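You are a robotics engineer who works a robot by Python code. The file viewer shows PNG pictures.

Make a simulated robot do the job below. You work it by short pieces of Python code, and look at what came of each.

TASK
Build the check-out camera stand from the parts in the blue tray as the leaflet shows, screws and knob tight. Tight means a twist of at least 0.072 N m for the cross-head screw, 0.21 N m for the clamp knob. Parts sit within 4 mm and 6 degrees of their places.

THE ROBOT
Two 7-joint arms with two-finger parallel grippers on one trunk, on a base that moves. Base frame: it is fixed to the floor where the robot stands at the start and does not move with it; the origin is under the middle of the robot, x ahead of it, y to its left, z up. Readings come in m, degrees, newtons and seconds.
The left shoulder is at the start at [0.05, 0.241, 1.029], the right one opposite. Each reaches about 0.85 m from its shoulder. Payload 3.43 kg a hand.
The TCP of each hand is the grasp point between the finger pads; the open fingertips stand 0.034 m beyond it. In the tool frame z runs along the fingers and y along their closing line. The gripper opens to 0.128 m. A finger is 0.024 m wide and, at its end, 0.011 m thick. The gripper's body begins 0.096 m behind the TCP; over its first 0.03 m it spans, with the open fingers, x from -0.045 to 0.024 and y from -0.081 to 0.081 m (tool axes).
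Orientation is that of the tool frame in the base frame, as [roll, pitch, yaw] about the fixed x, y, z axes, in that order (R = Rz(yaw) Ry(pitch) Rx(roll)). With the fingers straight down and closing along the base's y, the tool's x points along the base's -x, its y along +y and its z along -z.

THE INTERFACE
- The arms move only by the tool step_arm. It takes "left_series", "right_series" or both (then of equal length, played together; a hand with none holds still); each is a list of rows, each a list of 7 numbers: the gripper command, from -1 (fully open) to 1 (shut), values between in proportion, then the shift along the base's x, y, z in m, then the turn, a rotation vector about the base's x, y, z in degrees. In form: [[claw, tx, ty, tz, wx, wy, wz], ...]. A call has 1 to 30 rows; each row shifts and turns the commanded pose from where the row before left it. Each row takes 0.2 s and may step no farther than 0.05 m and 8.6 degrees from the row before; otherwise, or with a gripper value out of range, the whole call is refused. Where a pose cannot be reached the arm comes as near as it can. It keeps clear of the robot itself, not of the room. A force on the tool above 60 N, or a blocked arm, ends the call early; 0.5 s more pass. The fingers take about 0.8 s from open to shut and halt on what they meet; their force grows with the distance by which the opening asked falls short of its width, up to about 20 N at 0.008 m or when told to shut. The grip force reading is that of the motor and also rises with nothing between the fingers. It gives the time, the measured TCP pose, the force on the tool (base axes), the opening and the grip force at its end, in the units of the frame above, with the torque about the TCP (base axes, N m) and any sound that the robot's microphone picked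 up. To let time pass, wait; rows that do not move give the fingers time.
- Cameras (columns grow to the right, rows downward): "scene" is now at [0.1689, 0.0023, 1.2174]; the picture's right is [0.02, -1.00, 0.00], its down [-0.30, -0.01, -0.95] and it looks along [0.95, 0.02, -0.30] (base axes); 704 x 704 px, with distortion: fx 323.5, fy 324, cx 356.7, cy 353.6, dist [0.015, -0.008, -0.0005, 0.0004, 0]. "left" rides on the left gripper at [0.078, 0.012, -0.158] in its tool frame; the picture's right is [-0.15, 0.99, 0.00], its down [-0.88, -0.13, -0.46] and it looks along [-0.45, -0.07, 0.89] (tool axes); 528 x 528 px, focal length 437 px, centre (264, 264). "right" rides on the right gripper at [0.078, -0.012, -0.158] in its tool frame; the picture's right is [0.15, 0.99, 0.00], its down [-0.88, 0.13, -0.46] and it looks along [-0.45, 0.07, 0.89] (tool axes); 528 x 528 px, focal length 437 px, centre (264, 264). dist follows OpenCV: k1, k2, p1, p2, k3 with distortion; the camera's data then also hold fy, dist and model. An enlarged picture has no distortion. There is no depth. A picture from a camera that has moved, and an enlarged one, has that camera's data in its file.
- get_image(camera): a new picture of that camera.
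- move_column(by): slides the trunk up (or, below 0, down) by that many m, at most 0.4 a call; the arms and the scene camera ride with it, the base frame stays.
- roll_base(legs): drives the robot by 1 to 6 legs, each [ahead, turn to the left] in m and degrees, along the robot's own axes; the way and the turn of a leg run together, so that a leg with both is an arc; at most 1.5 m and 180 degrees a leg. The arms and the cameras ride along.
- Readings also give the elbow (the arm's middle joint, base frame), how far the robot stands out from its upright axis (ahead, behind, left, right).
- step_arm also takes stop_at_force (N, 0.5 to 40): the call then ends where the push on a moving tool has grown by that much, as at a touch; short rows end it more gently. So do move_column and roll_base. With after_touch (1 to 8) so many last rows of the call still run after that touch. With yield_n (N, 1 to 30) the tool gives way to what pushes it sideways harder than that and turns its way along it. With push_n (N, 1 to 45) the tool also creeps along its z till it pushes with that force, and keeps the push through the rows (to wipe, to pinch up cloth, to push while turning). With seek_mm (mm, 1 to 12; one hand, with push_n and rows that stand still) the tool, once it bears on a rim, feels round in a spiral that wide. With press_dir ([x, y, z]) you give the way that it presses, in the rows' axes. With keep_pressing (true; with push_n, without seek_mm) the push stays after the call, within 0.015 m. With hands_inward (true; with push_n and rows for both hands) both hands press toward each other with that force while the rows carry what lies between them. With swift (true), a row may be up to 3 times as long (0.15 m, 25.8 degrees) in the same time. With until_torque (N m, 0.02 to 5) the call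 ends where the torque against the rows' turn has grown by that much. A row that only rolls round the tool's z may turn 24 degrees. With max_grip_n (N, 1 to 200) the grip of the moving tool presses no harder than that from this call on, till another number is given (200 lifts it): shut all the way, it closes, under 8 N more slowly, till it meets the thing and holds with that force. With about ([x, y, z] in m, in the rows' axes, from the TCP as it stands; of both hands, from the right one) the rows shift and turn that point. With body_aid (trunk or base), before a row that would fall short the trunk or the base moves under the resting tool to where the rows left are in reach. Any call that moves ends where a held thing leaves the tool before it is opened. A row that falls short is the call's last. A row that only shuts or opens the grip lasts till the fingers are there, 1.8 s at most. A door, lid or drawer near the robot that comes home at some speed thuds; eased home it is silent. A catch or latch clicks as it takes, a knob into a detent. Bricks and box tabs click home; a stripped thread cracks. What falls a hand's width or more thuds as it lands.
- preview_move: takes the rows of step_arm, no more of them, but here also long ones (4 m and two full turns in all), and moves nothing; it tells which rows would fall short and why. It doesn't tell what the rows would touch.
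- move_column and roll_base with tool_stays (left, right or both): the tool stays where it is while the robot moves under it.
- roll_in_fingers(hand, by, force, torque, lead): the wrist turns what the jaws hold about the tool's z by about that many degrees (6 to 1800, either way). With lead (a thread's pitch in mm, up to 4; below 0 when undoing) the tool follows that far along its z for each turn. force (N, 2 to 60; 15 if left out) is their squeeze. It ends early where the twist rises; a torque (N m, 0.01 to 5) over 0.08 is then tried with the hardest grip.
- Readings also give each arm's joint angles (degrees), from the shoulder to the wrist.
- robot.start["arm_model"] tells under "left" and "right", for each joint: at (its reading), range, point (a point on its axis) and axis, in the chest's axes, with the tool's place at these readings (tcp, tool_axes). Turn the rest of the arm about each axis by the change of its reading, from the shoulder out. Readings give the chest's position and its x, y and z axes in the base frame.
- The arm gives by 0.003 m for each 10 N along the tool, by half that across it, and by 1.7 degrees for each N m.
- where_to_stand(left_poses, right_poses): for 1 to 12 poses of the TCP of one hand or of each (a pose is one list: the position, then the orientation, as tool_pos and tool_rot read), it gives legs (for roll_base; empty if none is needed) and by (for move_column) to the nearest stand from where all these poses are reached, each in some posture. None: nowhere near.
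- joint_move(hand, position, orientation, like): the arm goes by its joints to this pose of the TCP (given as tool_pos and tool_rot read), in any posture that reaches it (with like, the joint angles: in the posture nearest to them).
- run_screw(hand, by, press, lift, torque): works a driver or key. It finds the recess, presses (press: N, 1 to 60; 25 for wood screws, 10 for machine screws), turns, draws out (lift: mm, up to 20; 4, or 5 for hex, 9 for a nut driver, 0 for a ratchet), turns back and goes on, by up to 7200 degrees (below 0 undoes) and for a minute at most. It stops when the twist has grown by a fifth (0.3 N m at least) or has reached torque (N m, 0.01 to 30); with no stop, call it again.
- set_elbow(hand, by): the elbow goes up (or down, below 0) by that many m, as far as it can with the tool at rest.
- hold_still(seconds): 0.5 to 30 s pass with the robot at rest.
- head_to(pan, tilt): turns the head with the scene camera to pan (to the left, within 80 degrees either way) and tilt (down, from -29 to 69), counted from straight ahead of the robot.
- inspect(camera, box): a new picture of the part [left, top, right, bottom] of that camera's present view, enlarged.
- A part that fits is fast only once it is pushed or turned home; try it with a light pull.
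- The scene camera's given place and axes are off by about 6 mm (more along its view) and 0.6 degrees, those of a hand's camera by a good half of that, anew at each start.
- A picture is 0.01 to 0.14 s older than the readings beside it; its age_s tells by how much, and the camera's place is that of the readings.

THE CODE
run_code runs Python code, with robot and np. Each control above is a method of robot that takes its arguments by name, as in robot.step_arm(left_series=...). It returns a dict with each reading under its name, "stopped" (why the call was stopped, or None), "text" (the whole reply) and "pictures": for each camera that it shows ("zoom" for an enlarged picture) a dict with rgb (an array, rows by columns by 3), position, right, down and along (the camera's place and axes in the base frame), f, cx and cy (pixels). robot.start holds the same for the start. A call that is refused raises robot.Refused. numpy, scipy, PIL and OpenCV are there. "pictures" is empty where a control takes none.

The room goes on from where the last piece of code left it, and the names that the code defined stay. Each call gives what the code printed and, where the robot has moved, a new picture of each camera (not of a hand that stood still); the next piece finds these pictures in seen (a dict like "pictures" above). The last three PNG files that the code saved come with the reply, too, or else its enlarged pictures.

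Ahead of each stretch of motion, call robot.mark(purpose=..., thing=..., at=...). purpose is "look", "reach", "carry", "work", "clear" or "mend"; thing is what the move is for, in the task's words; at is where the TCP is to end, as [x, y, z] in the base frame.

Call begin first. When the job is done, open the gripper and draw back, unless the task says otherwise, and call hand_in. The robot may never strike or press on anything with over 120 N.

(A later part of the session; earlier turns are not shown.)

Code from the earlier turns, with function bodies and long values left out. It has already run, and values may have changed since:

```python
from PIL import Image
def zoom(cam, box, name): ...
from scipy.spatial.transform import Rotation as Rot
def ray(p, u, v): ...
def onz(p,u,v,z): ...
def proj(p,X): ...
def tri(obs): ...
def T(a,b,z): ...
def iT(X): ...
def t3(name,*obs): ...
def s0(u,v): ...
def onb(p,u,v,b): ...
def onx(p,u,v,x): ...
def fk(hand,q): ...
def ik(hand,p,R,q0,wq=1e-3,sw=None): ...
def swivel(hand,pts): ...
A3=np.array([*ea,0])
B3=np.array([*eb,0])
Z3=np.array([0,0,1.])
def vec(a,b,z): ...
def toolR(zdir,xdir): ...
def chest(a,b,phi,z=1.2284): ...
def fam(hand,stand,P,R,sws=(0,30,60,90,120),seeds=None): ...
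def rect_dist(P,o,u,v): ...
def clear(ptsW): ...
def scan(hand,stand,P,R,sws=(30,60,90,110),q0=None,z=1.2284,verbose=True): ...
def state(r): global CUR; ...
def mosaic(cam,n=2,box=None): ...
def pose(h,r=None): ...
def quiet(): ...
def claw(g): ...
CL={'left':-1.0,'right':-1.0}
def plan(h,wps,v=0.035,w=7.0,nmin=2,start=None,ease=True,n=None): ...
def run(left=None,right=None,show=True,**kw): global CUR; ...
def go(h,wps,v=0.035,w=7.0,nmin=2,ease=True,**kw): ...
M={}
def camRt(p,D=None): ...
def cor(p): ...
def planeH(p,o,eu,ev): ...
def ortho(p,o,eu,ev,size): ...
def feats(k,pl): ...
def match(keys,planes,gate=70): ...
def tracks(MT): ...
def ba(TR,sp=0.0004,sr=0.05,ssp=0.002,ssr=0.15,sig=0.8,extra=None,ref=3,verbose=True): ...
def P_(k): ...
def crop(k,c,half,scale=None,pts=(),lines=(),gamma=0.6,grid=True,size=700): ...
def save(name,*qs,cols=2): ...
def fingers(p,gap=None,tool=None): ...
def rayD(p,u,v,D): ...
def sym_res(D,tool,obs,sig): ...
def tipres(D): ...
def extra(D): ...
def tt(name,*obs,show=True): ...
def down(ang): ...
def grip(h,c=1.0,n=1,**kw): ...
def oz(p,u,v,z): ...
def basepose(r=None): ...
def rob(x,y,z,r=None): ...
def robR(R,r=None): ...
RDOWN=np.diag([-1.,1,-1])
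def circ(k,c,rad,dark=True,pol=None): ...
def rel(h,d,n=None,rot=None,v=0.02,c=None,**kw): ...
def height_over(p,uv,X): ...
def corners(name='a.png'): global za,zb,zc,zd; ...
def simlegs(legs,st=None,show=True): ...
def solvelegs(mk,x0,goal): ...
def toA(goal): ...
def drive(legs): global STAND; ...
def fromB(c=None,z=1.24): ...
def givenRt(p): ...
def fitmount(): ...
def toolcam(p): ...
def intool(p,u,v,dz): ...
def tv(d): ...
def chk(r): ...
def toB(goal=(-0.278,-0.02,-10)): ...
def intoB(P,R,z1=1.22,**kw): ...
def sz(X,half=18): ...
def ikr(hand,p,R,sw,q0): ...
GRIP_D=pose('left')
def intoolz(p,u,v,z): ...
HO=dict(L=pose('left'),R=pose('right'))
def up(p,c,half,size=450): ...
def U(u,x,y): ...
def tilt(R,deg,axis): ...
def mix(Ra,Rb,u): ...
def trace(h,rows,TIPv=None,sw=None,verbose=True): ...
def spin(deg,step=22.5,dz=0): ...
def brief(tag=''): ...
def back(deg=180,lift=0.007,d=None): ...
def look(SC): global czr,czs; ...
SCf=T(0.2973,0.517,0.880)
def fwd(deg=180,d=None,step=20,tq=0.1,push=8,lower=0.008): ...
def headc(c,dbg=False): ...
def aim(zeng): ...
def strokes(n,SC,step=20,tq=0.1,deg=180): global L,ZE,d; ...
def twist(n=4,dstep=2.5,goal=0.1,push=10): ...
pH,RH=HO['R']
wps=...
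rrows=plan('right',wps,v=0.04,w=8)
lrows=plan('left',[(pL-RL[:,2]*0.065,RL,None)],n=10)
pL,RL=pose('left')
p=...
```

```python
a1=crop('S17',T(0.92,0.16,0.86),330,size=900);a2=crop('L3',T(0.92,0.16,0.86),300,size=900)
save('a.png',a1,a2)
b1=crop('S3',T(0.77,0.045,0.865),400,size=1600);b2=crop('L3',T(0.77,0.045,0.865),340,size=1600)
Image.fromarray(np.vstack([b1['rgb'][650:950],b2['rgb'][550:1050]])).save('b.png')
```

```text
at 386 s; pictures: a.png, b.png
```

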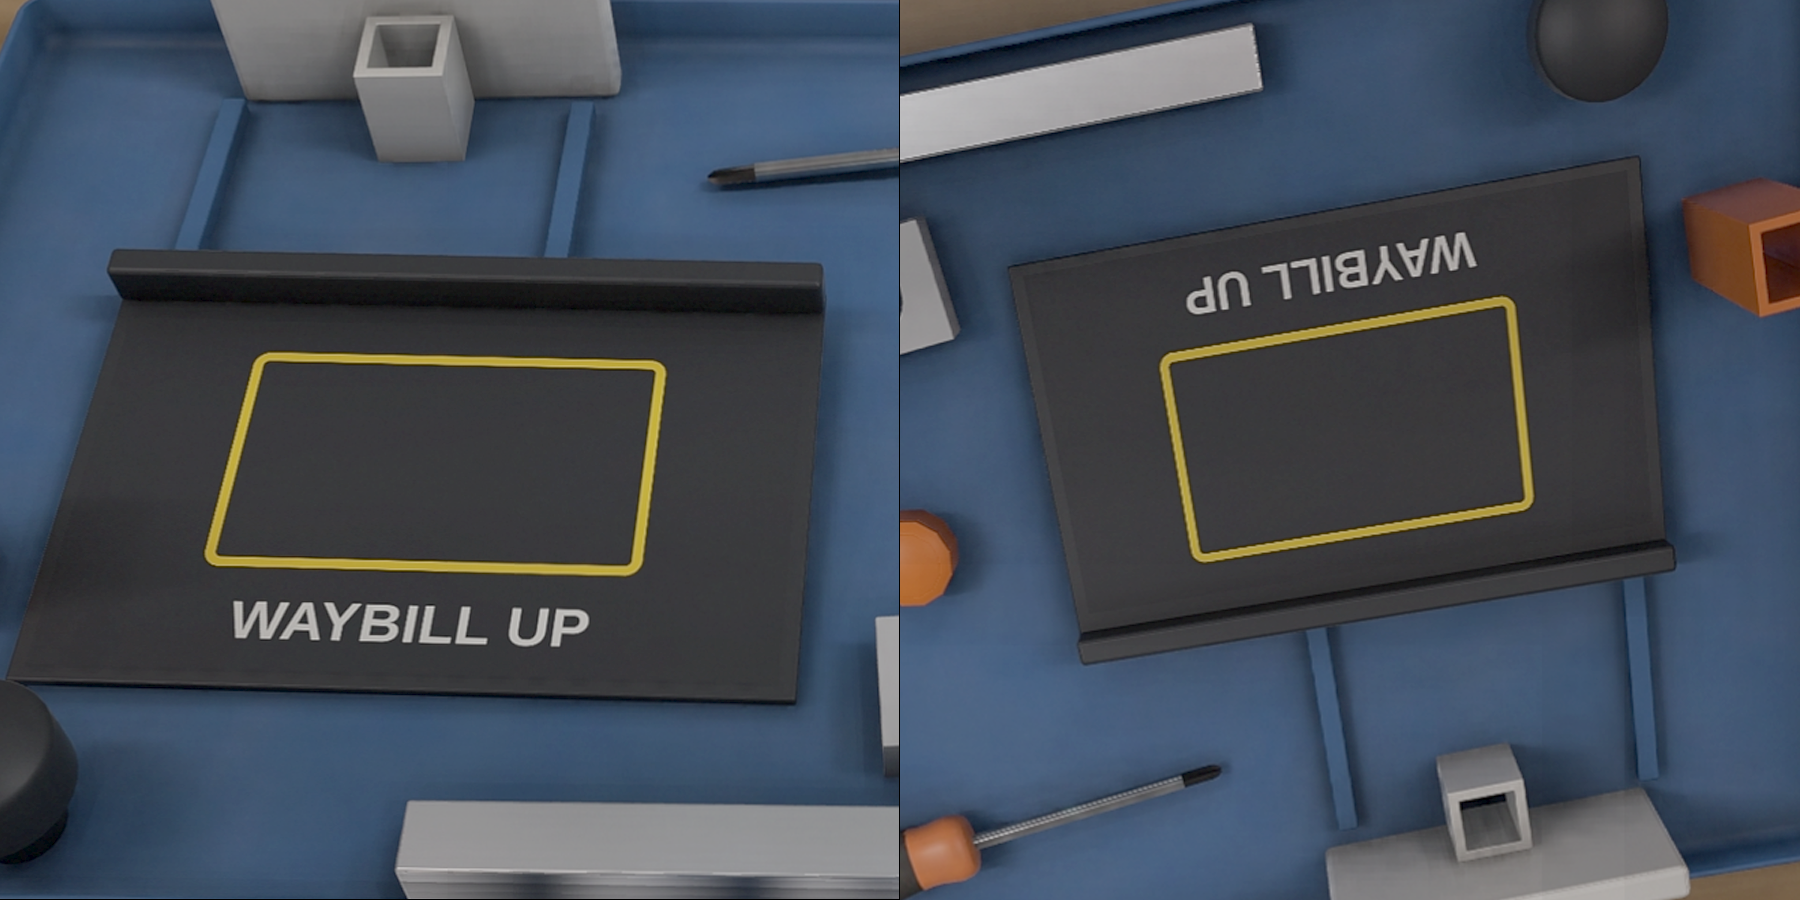

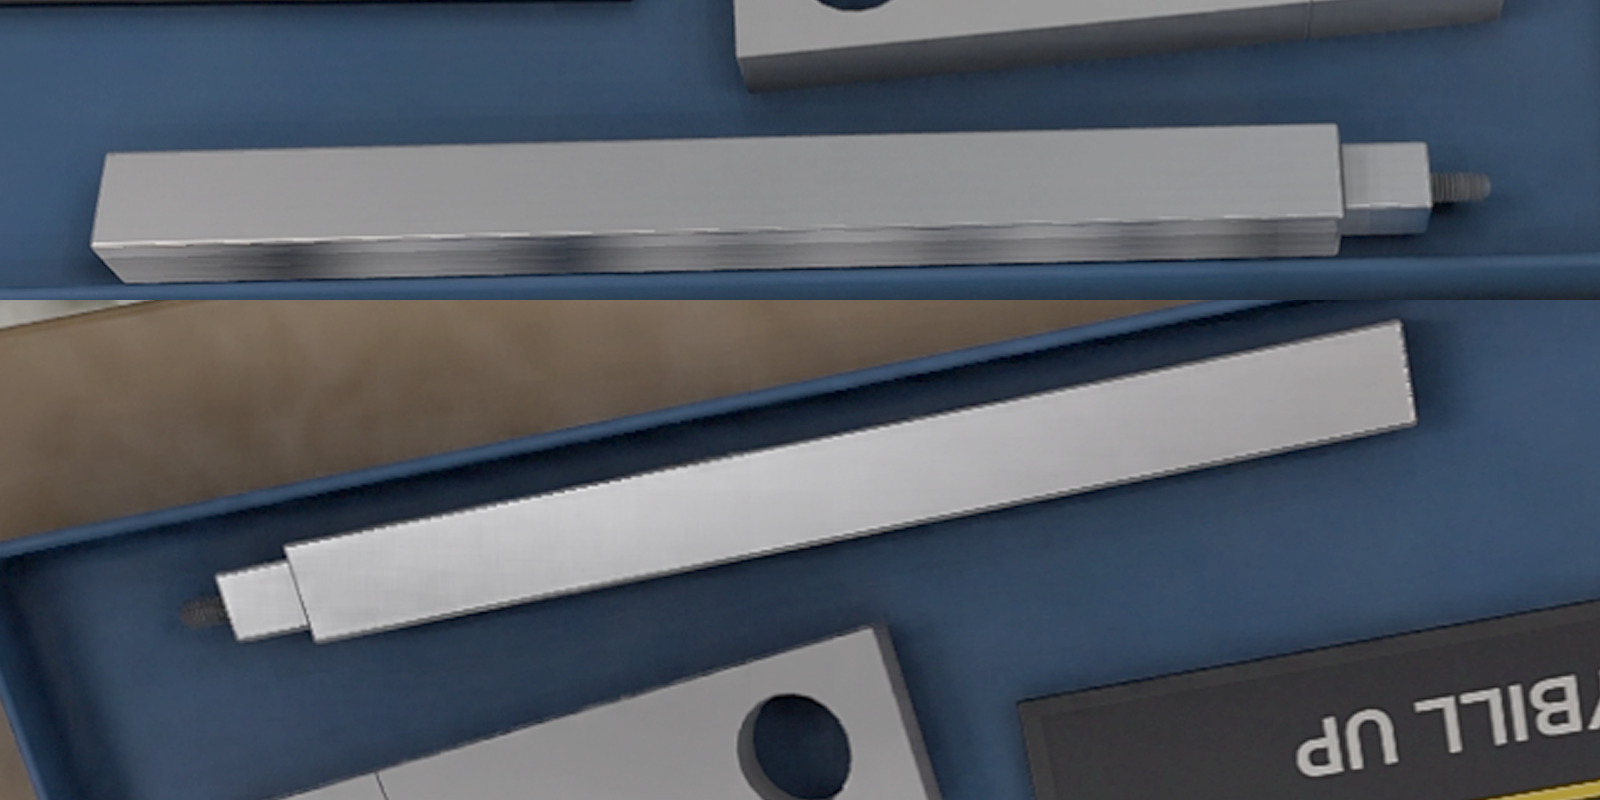

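```python
k=900
PF=[tt('plat FR',(a1,795,696),(a2,1008-k,268)),tt('plat FL',(a1,8,679),(a2,1639-k,157))]
FE=[tt('fence L front',(a1,108,268),(a2,1674-k,548)),tt('fence L back',(a1,114,250),(a2,1675-k,570)),tt('fence R front',(a1,823,280),(a2,1079-k,644)),tt('fence R back',(a1,822,264),(a2,1083-k,664))]
tt('yellow',(a1,264,357),(a2,1527-k,505));tt('yellow',(a1,636,569),(a2,1166-k,360));tt('rail',(a1,573,103),(a2,1355-k,826))
CO=[tt('collar FL',(a1,353,77),(a2,1521-k,778)),tt('collar FR',(a1,446,76),(a2,1447-k,791)),tt('collar BR',(a1,456,15),(a2,1458-k,862)),tt('collar BL',(a1,366,16),(a2,1532-k,850))]
B1=lambda x,y:(b1,x,y+650);B2=lambda x,y:(b2,x,y-300+550)
PO_=[tt('post bot back',B1(106,153),B2(1417,422)),tt('post bot front',B1(91,244),B2(1400,320)),tt('post sh front',B1(1343,217),B2(285,547)),tt('post sh back',B1(1338,124),B2(316,642))]
TE=[tt('tenon back',B1(1427,142),B2(241,641)),tt('tenon front',B1(1430,206),B2(215,575))];STUD=tt('stud',B1(1492,186),B2(181,613))
for z in(0.866,0.87,0.874): print('rim inner',z,iT(oz(*B2(700,419),z)),iT(oz(*B1(700,272),z)),'outer',iT(oz(*B2(700,402),z)))
quiet()
```

```text
plat FR        [0.8093 0.0822 0.8603] [0.12 0.12]
plat FL        [1.0273 0.0769 0.8578] [0.23 0.23]
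fence L front  [1.0301 0.2051 0.8842] [0.15 0.15]
fence L back   [1.0306 0.2132 0.8835] [0.15 0.15]
fence R front  [0.8127 0.2109 0.8846] [0.72 0.72]
fence R back   [0.8132 0.2187 0.8834] [0.14 0.14]
yellow         [0.9814 0.1868 0.867 ] [0.06 0.06]
yellow         [0.8585 0.1199 0.8614] [0.41 0.41]
rail           [0.9065 0.3056 0.8629] [0.29 0.29]
collar FL      [0.9693 0.2809 0.895 ] [0.27 0.27]
collar FR      [0.9406 0.2832 0.8941] [0.77 0.77]
collar BR      [0.9429 0.3127 0.894 ] [0.26 0.26]
collar BL      [0.9719 0.3112 0.894 ] [0.54 0.54]
post bot back  [0.9035 0.0383 0.8735] [0.3 0.3]
post bot front [0.9023 0.0193 0.874 ] [0.42 0.42]
post sh front  [0.6643 0.0293 0.8732] [0.04 0.04]
post sh back   [0.665  0.0484 0.8735] [0.13 0.13]
tenon back     [0.6478 0.0463 0.87  ] [0.33 0.33]
tenon front    [0.6474 0.0326 0.8716] [0.14 0.14]
stud           [0.635  0.0393 0.8652] [0.32 0.32]
rim inner 0.866 [0.7552 0.0174 0.866 ] [0.787  0.0189 0.866 ] outer [0.7559 0.0143 0.866 ]
rim inner 0.87 [0.756  0.0174 0.87  ] [0.7863 0.0174 0.87  ] outer [0.7567 0.0143 0.87  ]
rim inner 0.874 [0.7568 0.0174 0.874 ] [0.7855 0.0159 0.874 ] outer [0.7576 0.0143 0.874 ]
at 386 s; pictures: q.png
```

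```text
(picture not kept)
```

```python
robot.mark(purpose="carry", thing="screwdriver back to the tray", at=[*GRIP_D[0]])
drive(toA((0.775,-0.305,108)))
state(robot.head_to(pan=18,tilt=52))
st=basepose();scan('left',st,GRIP_D[0],GRIP_D[1],sws=(100,),q0=[100,20,-110,60,-80,80,-40])
scan('left',st,T(0.803,0.04,0.892),toolR(-Z3,-A3),sws=(90,115),q0=[100,20,-110,60,-80,80,-40])
```

```text
[[-0.1, 70.9], [0.8116, -80.0], [0.4554, 0.0], [0.18, -108.0]]
  -> -0.344 0.05 -80.0 min dist 0.297
  -> 0.229 -0.43 -0.0 min dist 0.297
  -> 0.684 -0.43 -0.0 min dist 0.297
  -> 0.775 -0.305 108.0 min dist 0.285
t 400.4 stop None | base [ 0.762 -0.326] phi 107.1 out [0.484, 0.28, 0.572, 0.498] cz 1.2321
 left: tcp [0.771  0.1144 1.1898] rot [-179.7  -45.  -150.5] gap 0.0264 gf 20.2 F [ 0.4 -0.3 -0.5] q [ 123.   61. -107.  107.  -39.   66.  -51.] elb [1.18 0.01 1.32]
 right: tcp [ 0.4598 -0.0324  1.2609] rot [180.    0.  119.6] gap 0.0352 gf 0.1 F [ 0.5 -0.1 -1.1] q [ 151.   40. -118.  101.  -44.   97. -127.] elb [ 0.3  -0.28  1.44]
 >> stops so far: 1
 >> cut short: leg 2, 4
t 402.3 stop None | base [ 0.762 -0.326] phi 107.0 out [0.483, 0.28, 0.572, 0.498] cz 1.2312
 left: tcp [0.7712 0.1145 1.1902] rot [-179.6  -45.  -150.5] gap 0.0264 gf 19.3 F [-0.1 -0.1 -0.7] q [ 123.   61. -107.  107.  -39.   66.  -51.] elb [1.18 0.   1.31]
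 right: tcp [ 0.4604 -0.0317  1.2614] rot [180.    0.  119.6] gap 0.0352 gf 0.0 F [-0.3  0.3  0.2] q [ 151.   40. -118.  101.  -44.   97. -127.] elb [ 0.3  -0.28  1.44]
 >> stops so far: 1
   sw 100 [  85.   21. -102.   58.  -84.   72.  -29.] err 0.0 0.0 elbow [0.98 0.1  1.2 ] clr [0.204 0.195 0.272]
   sw 90 [  78.   43.  -98.  125. -107.   82.   10.] err 0.0 0.0 elbow [1.1  0.07 1.18] clr [0.282 0.399 0.475]
   sw 115 [ 104.   35. -127.  125.  -97.   60.   15.] err 0.0 0.0 elbow [1.06 0.09 1.28] clr [0.282 0.41  0.461]
at 402 s; pictures: scene, right, left
```

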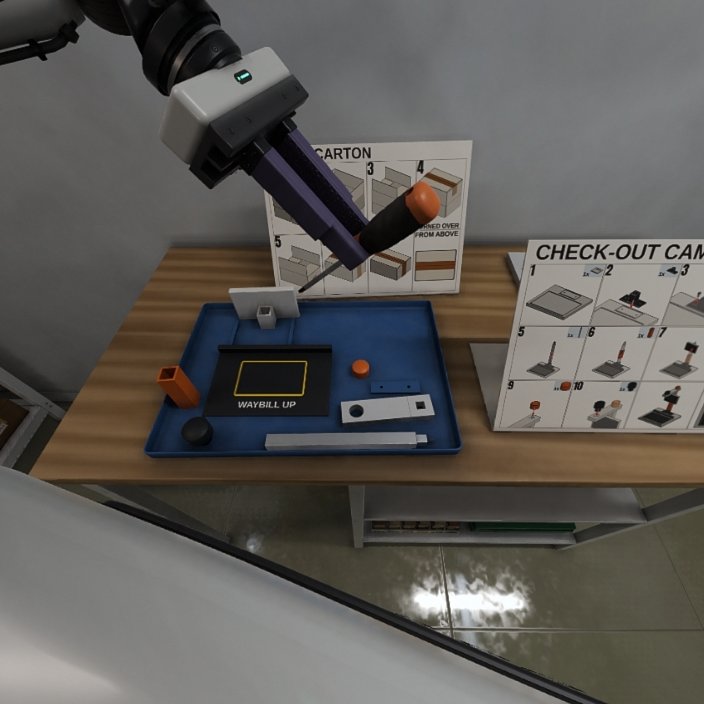

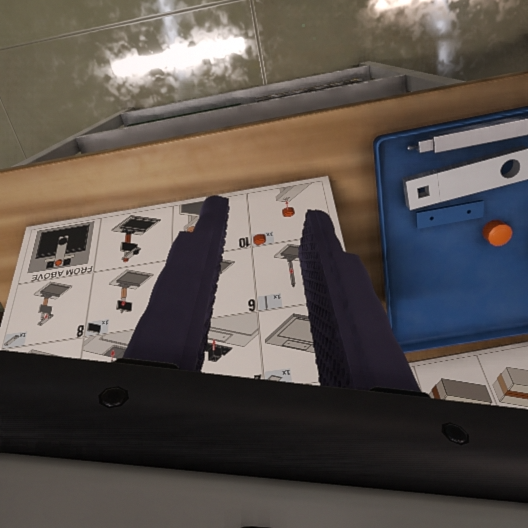

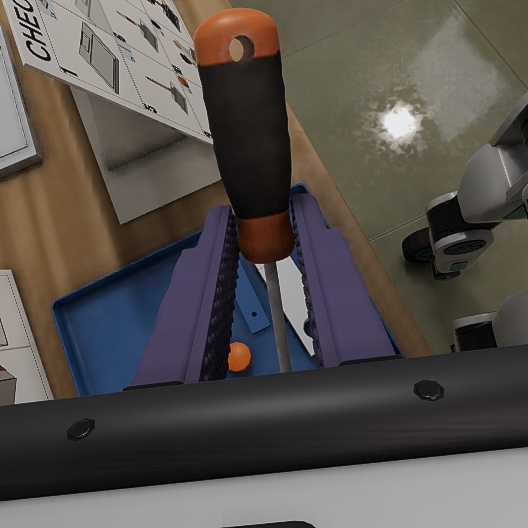

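```python
pG,RG=GRIP_D
chk(go('left',[(T(0.75,0.265,1.02),RG,None),(pG+[0,0,0.04],None,None),(pG+[0,0,0.007],None,None)],v=0.04,show=False))
run(left=[[1,0,0,-0.0015,0,0,0]]*8,stop_at_force=3)
robot.mark(purpose="clear", thing="screwdriver", at=[*(pG+[0,0,0.07])])
run(left=[[claw(0.044),0,0,0,0,0,0]],show=False)
postax=np.mean(PO_[2:],0)-np.mean(PO_[:2],0);postax[2]=0;postax/=np.linalg.norm(postax)
RLp=toolR(-Z3,postax);pc=np.mean(PO_[:2],0)+postax*0.100;print(iT(pc))
p,R=pose('left');chk(go('left',[(p+[0,0,0.05],None,None)],v=0.03,show=False))
robot.mark(purpose="reach", thing="post", at=[pc[0],pc[1],0.893])
chk(go('left',[(T(0.78,0.15,0.97),RLp,claw(0.028)),(np.array([pc[0],pc[1],0.925]),None,None)],v=0.04))
M['L31']=mosaic('left',3,[100,0,430,352]);M['S31']=mosaic('scene',3,[250,310,470,480])
save('a.png',crop('L31',pc,600,size=800),crop('S31',pc,330,size=800))
```

```text
t 407.6 stop stopped in row 8 (left hand): the force on the tool changed by as much as was asked; the commanded pose now lies on the row's line, as far along as the tool got | base [ 0.762 -0.326] phi 107.0 out [0.663, 0.28, 0.395, 0.497] cz 1.231
 left: tcp [0.7426 0.2925 0.8928] rot [ 179.8   -4.3 -124.9] gap 0.0264 gf 19.5 F [-0.6 -0.2 -0.1] q [  95.   18. -125.   58.  -64.   62.  -32.] elb [0.96 0.1  1.25]
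 right: tcp [ 0.4604 -0.0318  1.2614] rot [180.    0.  119.6] gap 0.0352 gf 0.1 F [1.  0.5 1.7] q [ 151.   40. -118.  101.  -44.   97. -127.] elb [ 0.3  -0.28  1.44]
 >> left joints allow a turn about the tool's z of: [140.0, -210.0]
 >> stops so far: 1
 >> stopped in row 8 (left hand): the force on the tool changed by as much as was asked; the commanded pose now lies on the row's line, as far along as the tool got
[0.803  0.033  0.8737]
t 412.4 stop None | base [ 0.762 -0.326] phi 107.0 out [0.419, 0.28, 0.477, 0.497] cz 1.2305
 left: tcp [0.8036 0.0337 0.9268] rot [ 179.9    0.2 -130.7] gap 0.0285 gf 0.0 F [-0.4 -0.1  0.6] q [ 111.   35. -128.  128.  -91.   60.   17.] elb [1.06 0.08 1.31]
 right: tcp [ 0.4604 -0.0318  1.2614] rot [180.    0.  119.6] gap 0.0352 gf 0.1 F [-0.3 -0.8  0.6] q [ 151.   40. -118.  101.  -44.   98. -127.] elb [ 0.3  -0.28  1.44]
 >> left joints allow a turn about the tool's z of: [180.0, -150.0]
 >> stops so far: 1
at 412 s; pictures: scene, left, a.png
```

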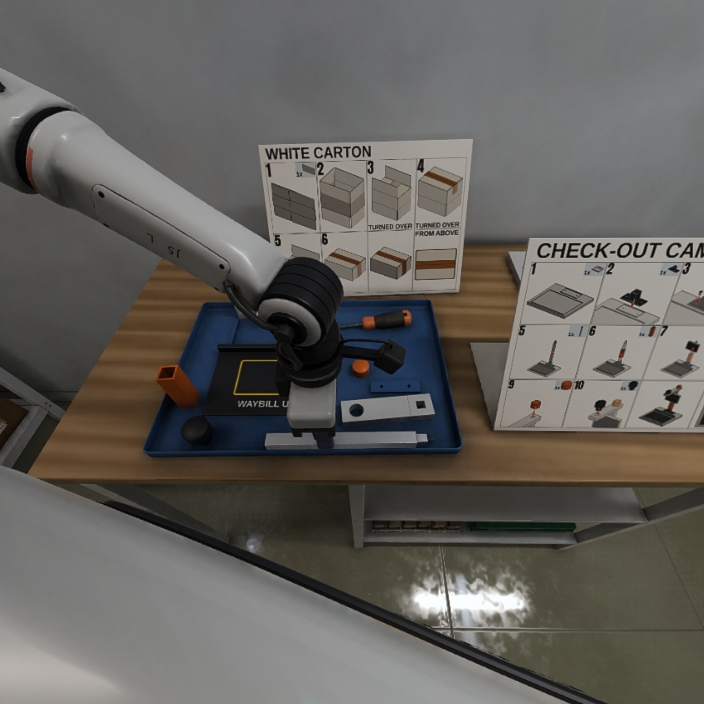

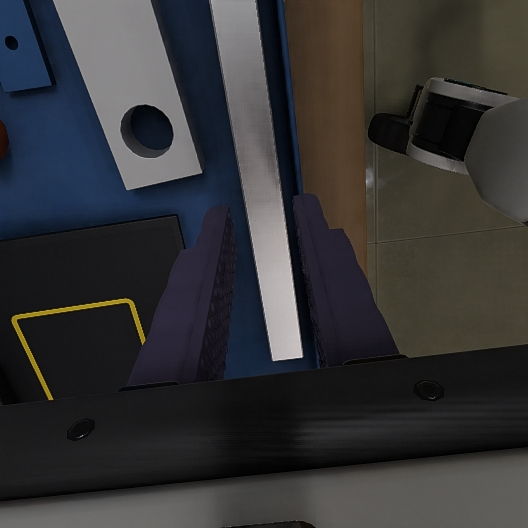

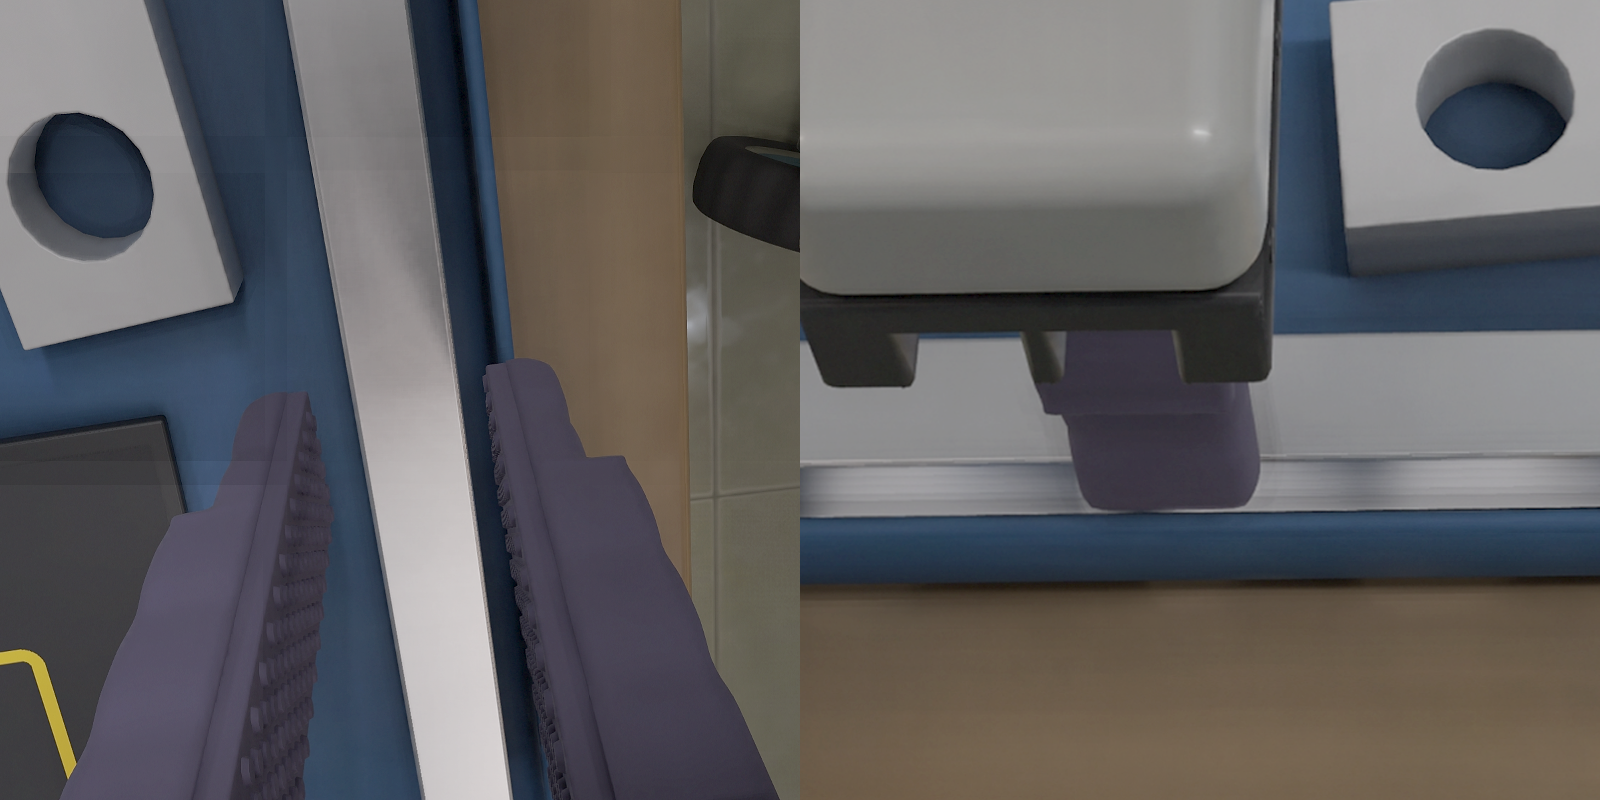

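```python
c31=crop('L31',pc,600,size=800);zt=0.9268
for nm,uv,z in[('post back',(351,400),0.8735),('post front',(459,400),0.8735),('post back far',(284,0),0.8735),('post front far',(408,0),0.8735),('post back near',(424,795),0.8735),('rim in',(486,290),0.869),('rim out',(506,290),0.869),('finger back',(306,395),zt-0.034),('finger front',(485,372),zt-0.034),('arm corner',(234,303),0.871),('platen corner',(165,418),0.858)]:
    print(nm,intoolz(c31,*uv,zt-z))
s31=crop('S31',pc,330,size=800)
for z in(0.868,0.87,0.872): print(z,'rim top edge (scene)',iT(oz(s31,600,511,z)),'post top front',iT(oz(s31,600,458,0.8735)))
print(iT(oz(c31,486,290,0.869)),iT(oz(c31,447,290,0.8735)))
quiet()
```

```text
post back [ 0.0015 -0.0093  0.0533]
post front [-0.0014  0.0103  0.0533]
post back far [ 0.0687 -0.0088  0.0533]
post front far [0.0659 0.0105 0.0533]
post back near [-0.0901 -0.0084  0.0533]
rim in [0.0169 0.0176 0.0578]
rim out [0.0163 0.0212 0.0578]
finger back [ 0.0103 -0.0147  0.034 ]
finger front [0.0099 0.0151 0.034 ]
arm corner [ 0.0216 -0.0271  0.0558]
platen corner [-0.0024 -0.0476  0.0688]
0.868 rim top edge (scene) [0.7729 0.0192 0.868 ] post top front [0.773  0.025  0.8735]
0.87 rim top edge (scene) [0.7728 0.0184 0.87  ] post top front [0.773  0.025  0.8735]
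0.872 rim top edge (scene) [0.7727 0.0176 0.872 ] post top front [0.773  0.025  0.8735]
[0.7856 0.0157 0.869 ] [0.7836 0.0227 0.8735]
at 412 s; pictures: q.png
```

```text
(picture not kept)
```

```python
p,R=pose('left');yL=R[:,1].copy();yL[2]=0;yL/=np.linalg.norm(yL)
Rt=toolR(-Z3*np.cos(np.radians(12))+yL*np.sin(np.radians(12)),postax)
Itool=np.array([0,0.0145,0.034]);Iw=p+yL*(0.0103+0.002);Iw[2]=0.880
robot.mark(purpose="work", thing="post (push it off the tray's rim)", at=[*(Iw-Rt@Itool-[0,0,0.011])])
chk(go('left',[(Iw-Rt@Itool,Rt,None)],v=0.02,w=4,show=False))
c=CL['left']
run(left=[[c,0,0,-0.0015,0,0,0]]*10+[[c,0,0,0.0008,0,0,0]],stop_at_force=2.5,after_touch=1)
p,R=pose('left');print('I',iT(p+R@Itool))
M['L32']=mosaic('left',2,[170,120,370,320]);zs=sz(pc,30)
save('a.png',crop('L32',(510,510),510,size=700),crop(zs,(352,352),352,size=700))
```

```text
t 416.3 stop None | base [ 0.762 -0.326] phi 107.0 out [0.435, 0.28, 0.487, 0.497] cz 1.2305
 left: tcp [0.803  0.0416 0.9031] rot [ 168.2   -0.1 -130.7] gap 0.0285 gf 0.0 F [0.1 0.3 0.1] q [ 104.   37. -126.  116.  -78.   60.   -1.] elb [1.07 0.09 1.28]
 right: tcp [ 0.4604 -0.0318  1.2615] rot [180.    0.  119.6] gap 0.0352 gf 0.0 F [-0.1 -0.2  0.4] q [ 151.   40. -118.  101.  -44.   98. -127.] elb [ 0.3  -0.28  1.44]
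 >> left joints allow a turn about the tool's z of: [170.0, -180.0]
 >> a touch in row 7; it went on from row 11
 >> stops so far: 1
I [0.8021 0.0205 0.8728]
at 416 s; pictures: scene, left, a.png
```

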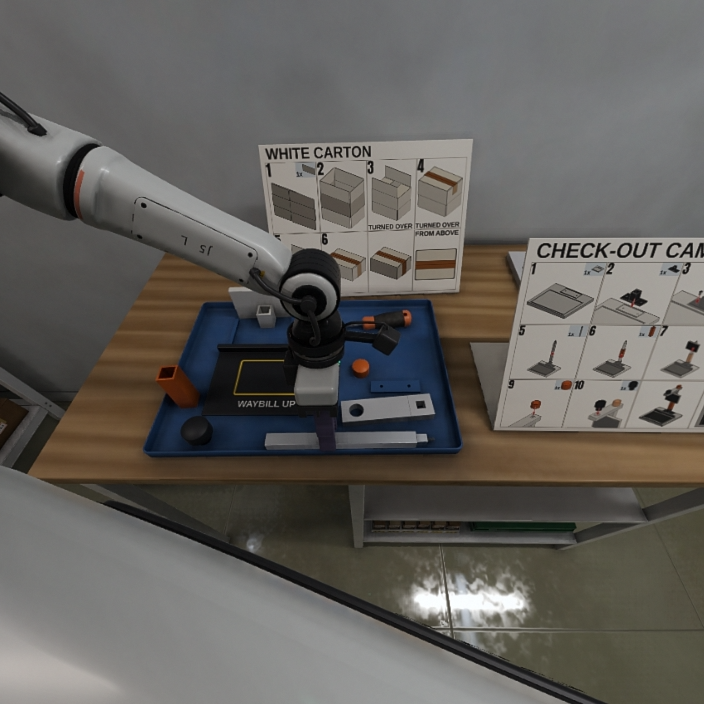

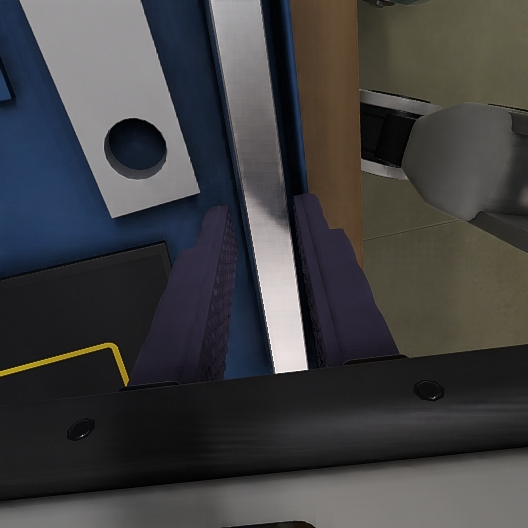

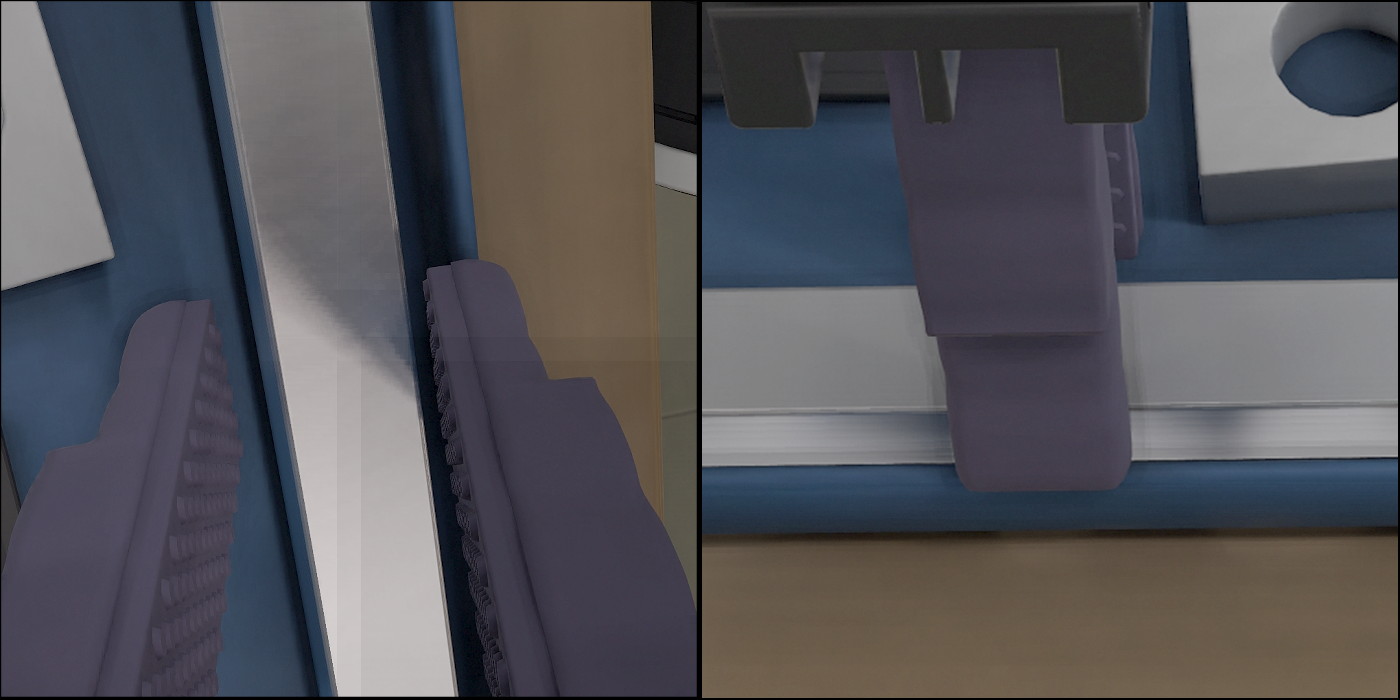

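```python
p,R=pose('left');c=CL['left']
Rt2=toolR(-Z3*np.cos(np.radians(17))+yL*np.sin(np.radians(17)),postax);w=np.degrees(Rot.from_matrix(Rt2@Rt.T).as_rotvec())
rows=[[c,*(-yL*0.001),*(w/2)],[c,*(-yL*0.001-Z3*0.0012),*(w/2)]]+[[c,*(-yL*0.0015-Z3*0.0005),0,0,0]]*6
run(left=rows,stop_at_force=5,about=list(R@Itool))
p,R=pose('left');print('I',iT(p+R@Itool))
M['L33']=mosaic('left',2,[100,0,440,352]);zs=sz(pc,70)
c33=crop('L33',(490,490),490,size=800);s33=crop(zs,(352,352),352,size=800);save('a.png',c33,s33)
```

```text
t 418.1 stop None | base [ 0.762 -0.326] phi 107.0 out [0.472, 0.28, 0.486, 0.497] cz 1.2305
 left: tcp [0.802  0.0538 0.8979] rot [ 163.1    0.1 -130.7] gap 0.0286 gf 0.5 F [-0.2 -1.2  1.4] q [ 101.   37. -124.  109.  -71.   63.  -10.] elb [1.06 0.08 1.27]
 right: tcp [ 0.4604 -0.0318  1.2614] rot [180.    0.  119.6] gap 0.0352 gf 0.1 F [-0.5 -0.1 -0.3] q [ 151.   40. -118.  101.  -44.   98. -127.] elb [ 0.3  -0.28  1.44]
 >> left joints allow a turn about the tool's z of: [160.0, -190.0]
 >> stops so far: 1
I [0.801  0.0301 0.8696]
at 418 s; pictures: scene, left, a.png
```

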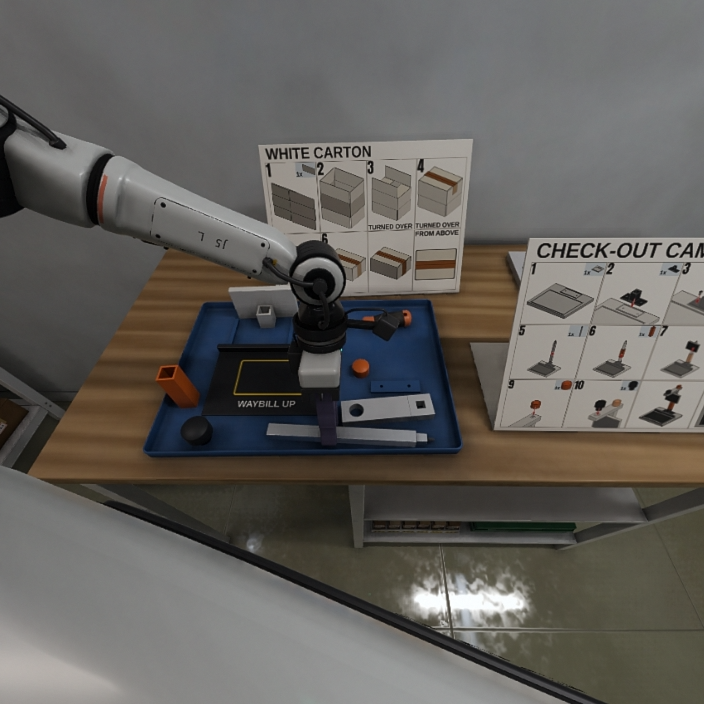

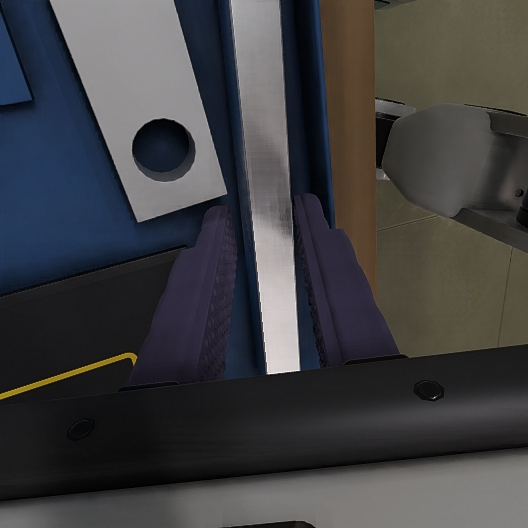

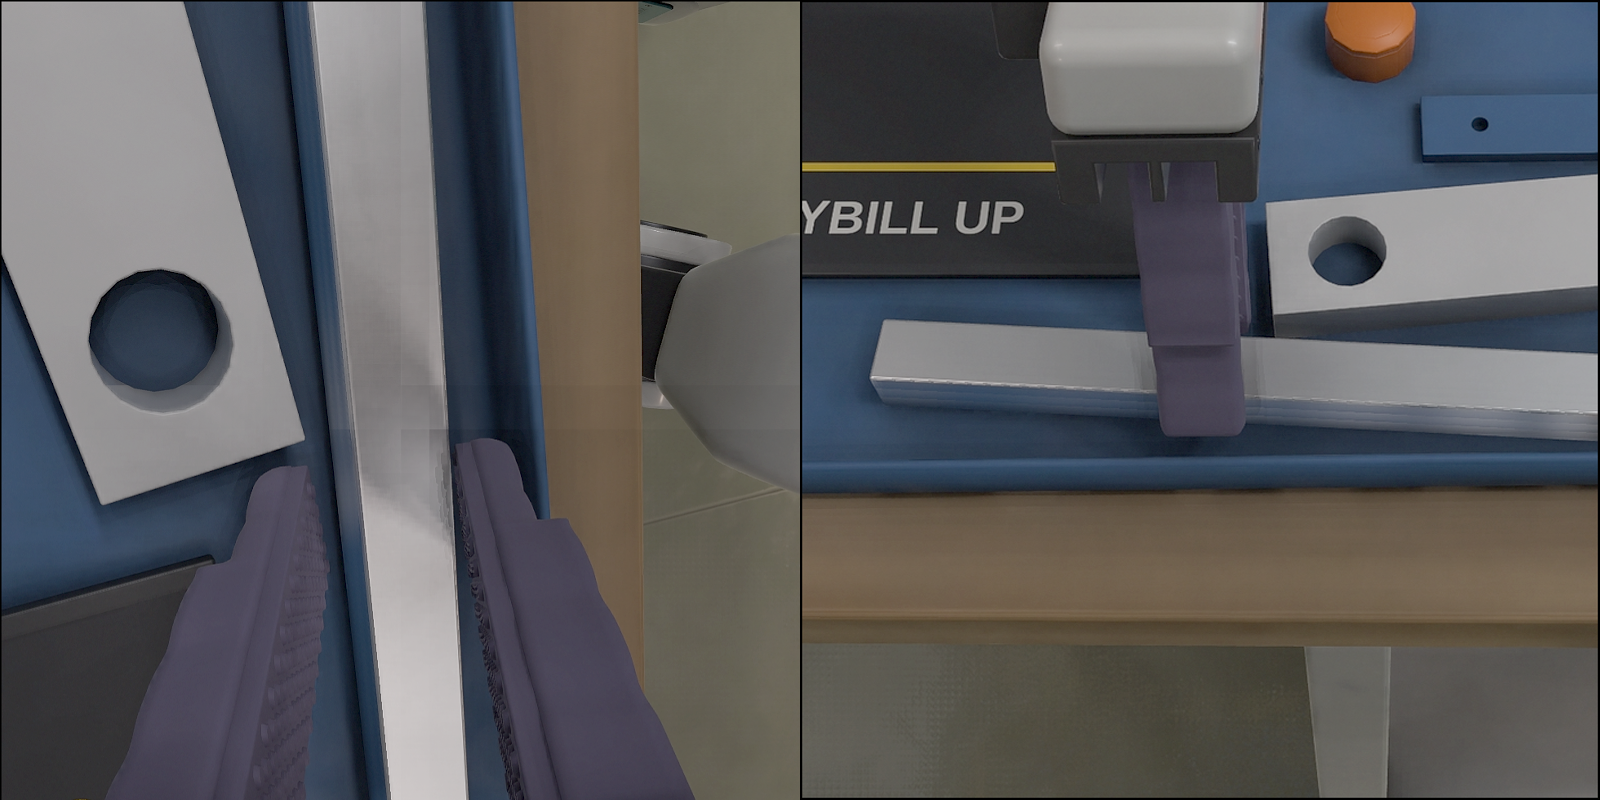

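```python
f0=oz(c33,424,5,0.8735);f1=oz(c33,468,795,0.8735);b0=oz(c33,309,5,0.8735);b1_=oz(c33,389,795,0.8735)
print(iT(f0),iT(f1),iT(b0),iT(b1_),'scene',iT(oz(s33,71,378,0.8735)),iT(oz(s33,795,412,0.8735)))
postax=(f0+b0-f1-b1_);postax/=np.linalg.norm(postax);mid=(f0+f1+b0+b1_)/4
p,R=pose('left');off=p-toolcam(M['L33'])[0];print(tv(off),np.degrees(np.arctan2(-postax@B3,-postax@A3)))
Iw=p+R@Itool;pc=mid+postax*((Iw-mid)@postax)+off*[1,1,0];print(iT(pc))
RLp=toolR(-Z3,postax);yL=RLp[:,1]
robot.mark(purpose="reach", thing="post", at=[pc[0],pc[1],0.893])
P1=pc-yL*0.0025;P1[2]=0.9035
rows=plan('left',[(P1,RLp,None)],n=6);c=CL['left']
chk(run(left=rows,show=False))
run(left=[[c,0,0,-0.0025,0,0,0]]*4,stop_at_force=3)
M['L34']=mosaic('left',2,[100,0,440,352]);zs=sz(pc,70)
save('a.png',crop('L34',(490,490),490,size=700),crop(zs,(352,352),352,size=700))
```

```text
[0.7141 0.0318 0.8735] [0.8746 0.0358 0.8735] [0.7126 0.051  0.8735] [0.8683 0.0547 0.8735] scene [0.9032 0.0374 0.8735] [0.6861 0.0325 0.8735]
[ 0.0001 -0.0019 -0.0013] 1.3966039996055148
[0.8008 0.0417 0.8735]
t 420.9 stop None | base [ 0.762 -0.326] phi 107.0 out [0.419, 0.28, 0.481, 0.497] cz 1.2304
 left: tcp [0.8013 0.0464 0.8931] rot [ 179.8   -0.3 -134.3] gap 0.0288 gf 0.1 F [-0.5  0.8 -0.3] q [ 103.   36. -126.  124.  -97.   60.   12.] elb [1.06 0.08 1.28]
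 right: tcp [ 0.4604 -0.0317  1.2614] rot [180.    0.  119.6] gap 0.0352 gf 0.0 F [-0.2  0.1 -0.5] q [ 151.   40. -118.  101.  -44.   98. -127.] elb [ 0.3  -0.28  1.44]
 >> left joints allow a turn about the tool's z of: [180.0, -160.0]
 >> stops so far: 1
at 421 s; pictures: scene, left, a.png
```

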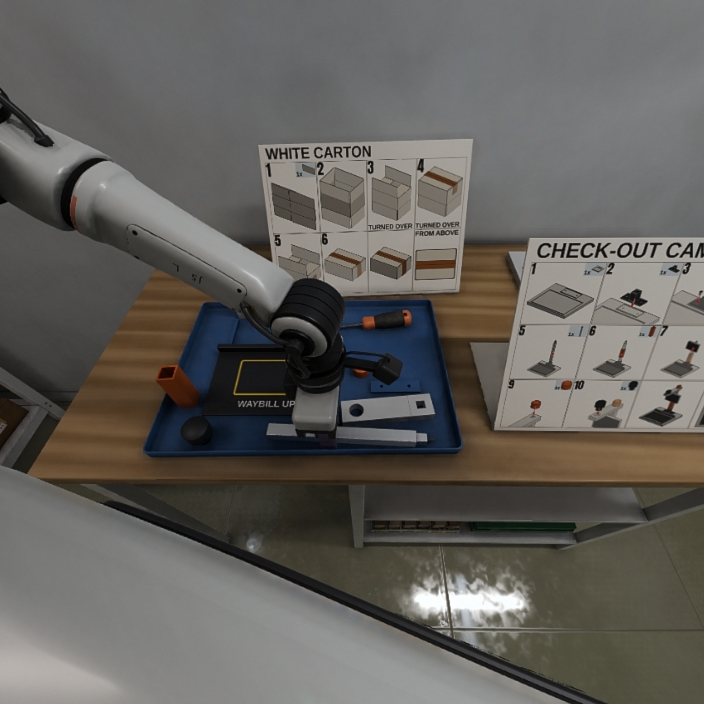

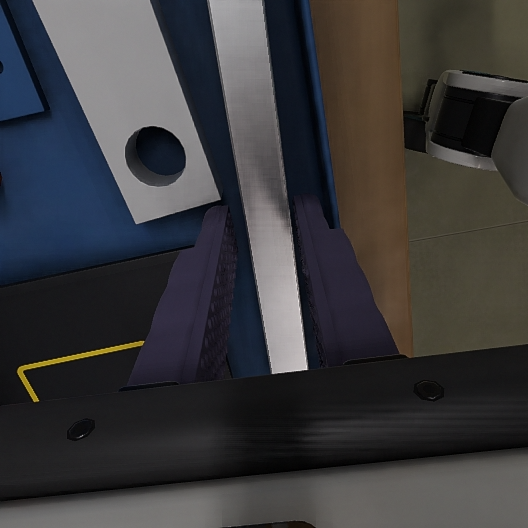

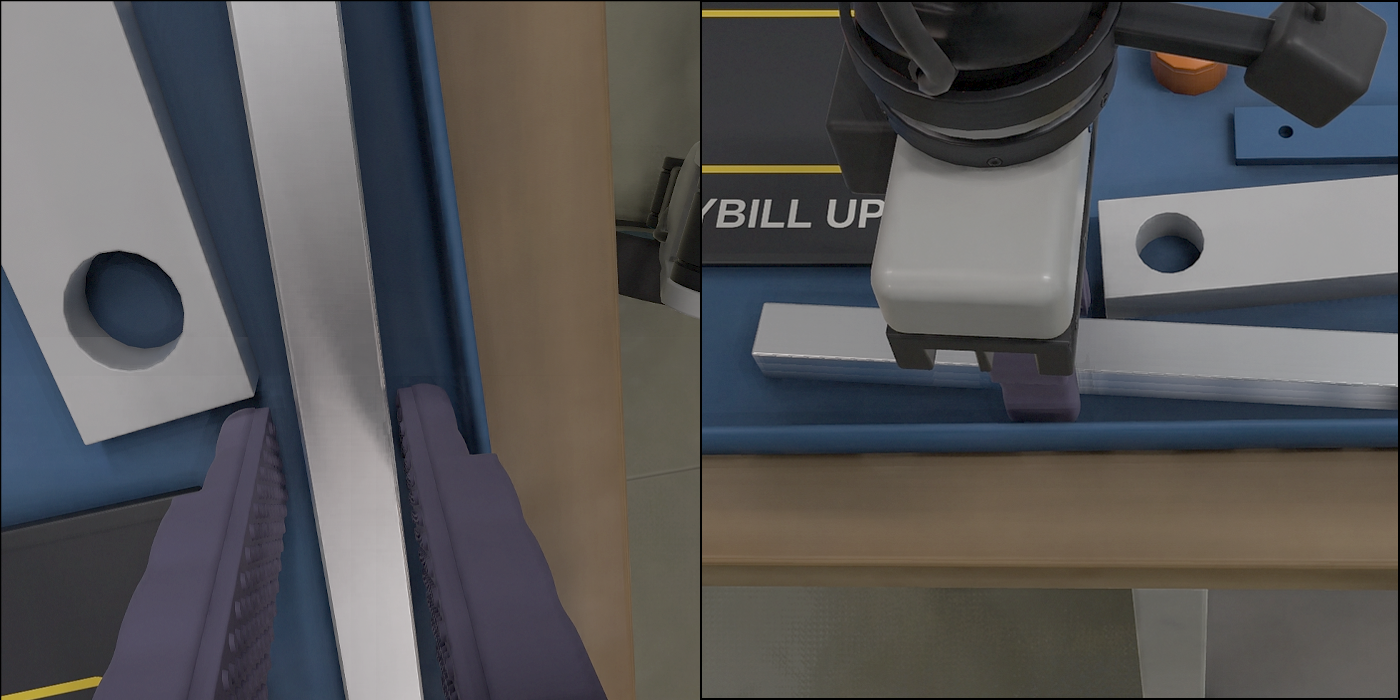

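```python
r=robot.get_image(camera='left')
pl=r['pictures']['left']; M['L35']=pl
print(r['text'][:1500])
print(CUR.keys() if isinstance(CUR,dict) else type(CUR))
print(pose('left')); print(CL)
print('PF',PF,'FE',FE,'CO',CO,'PO_',PO_,'TE',TE,'STUD',STUD,'pG',pG,'postax',postax)
Image.fromarray(pl['rgb']).resize((1056,1056),Image.LANCZOS).save('l35.png')
```

```text
taken
dict_keys(['stopped', 'text', 't', 'left_tool_pos', 'left_tool_rot', 'left_wrist_force', 'left_wrist_torque', 'left_finger_gap', 'left_grasp_force', 'left_joint angles', 'left_elbow', 'right_tool_pos', 'right_tool_rot', 'right_wrist_force', 'right_wrist_torque', 'right_finger_gap', 'right_grasp_force', 'right_joint angles', 'right_elbow', "left joints allow a turn about the tool's z of", 'trunk travel left (down, up)', 'robot x, y, heading', 'stands out', 'chest position', 'chest axes', 'head pan, tilt', 'stops so far', 'pictures'])
(array([1.1324, 0.6184, 0.8931]), array([[-0.6984, -0.7157, -0.0062],
       [-0.7157,  0.6984, -0.0013],
       [ 0.0052,  0.0035, -1.    ]]))
{'left': 0.5625, 'right': 0.453125}
PF [array([1.1641, 0.5998, 0.8603]), array([1.3088, 0.7629, 0.8578])] FE [array([1.4045, 0.6775, 0.8842]), array([1.4108, 0.6724, 0.8835]), array([1.2605, 0.5145, 0.8846]), array([1.2666, 0.5096, 0.8834])] CO [array([1.4185, 0.5813, 0.895 ]), array([1.4007, 0.5588, 0.8941]), array([1.4238, 0.5403, 0.894 ]), array([1.4424, 0.5626, 0.894 ])] PO_ [array([1.1962, 0.6986, 0.8735]), array([1.1815, 0.7108, 0.874 ]), array([1.0265, 0.5298, 0.8732]), array([1.0409, 0.5174, 0.8735])] TE [array([1.0276, 0.5062, 0.87  ]), array([1.0174, 0.5153, 0.8716])] STUD [1.0138 0.5016 0.8652] pG [1.2727 0.4076 0.8918] postax [-0.6996 -0.7145  0.    ]
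at 421 s; pictures: l35.png
```

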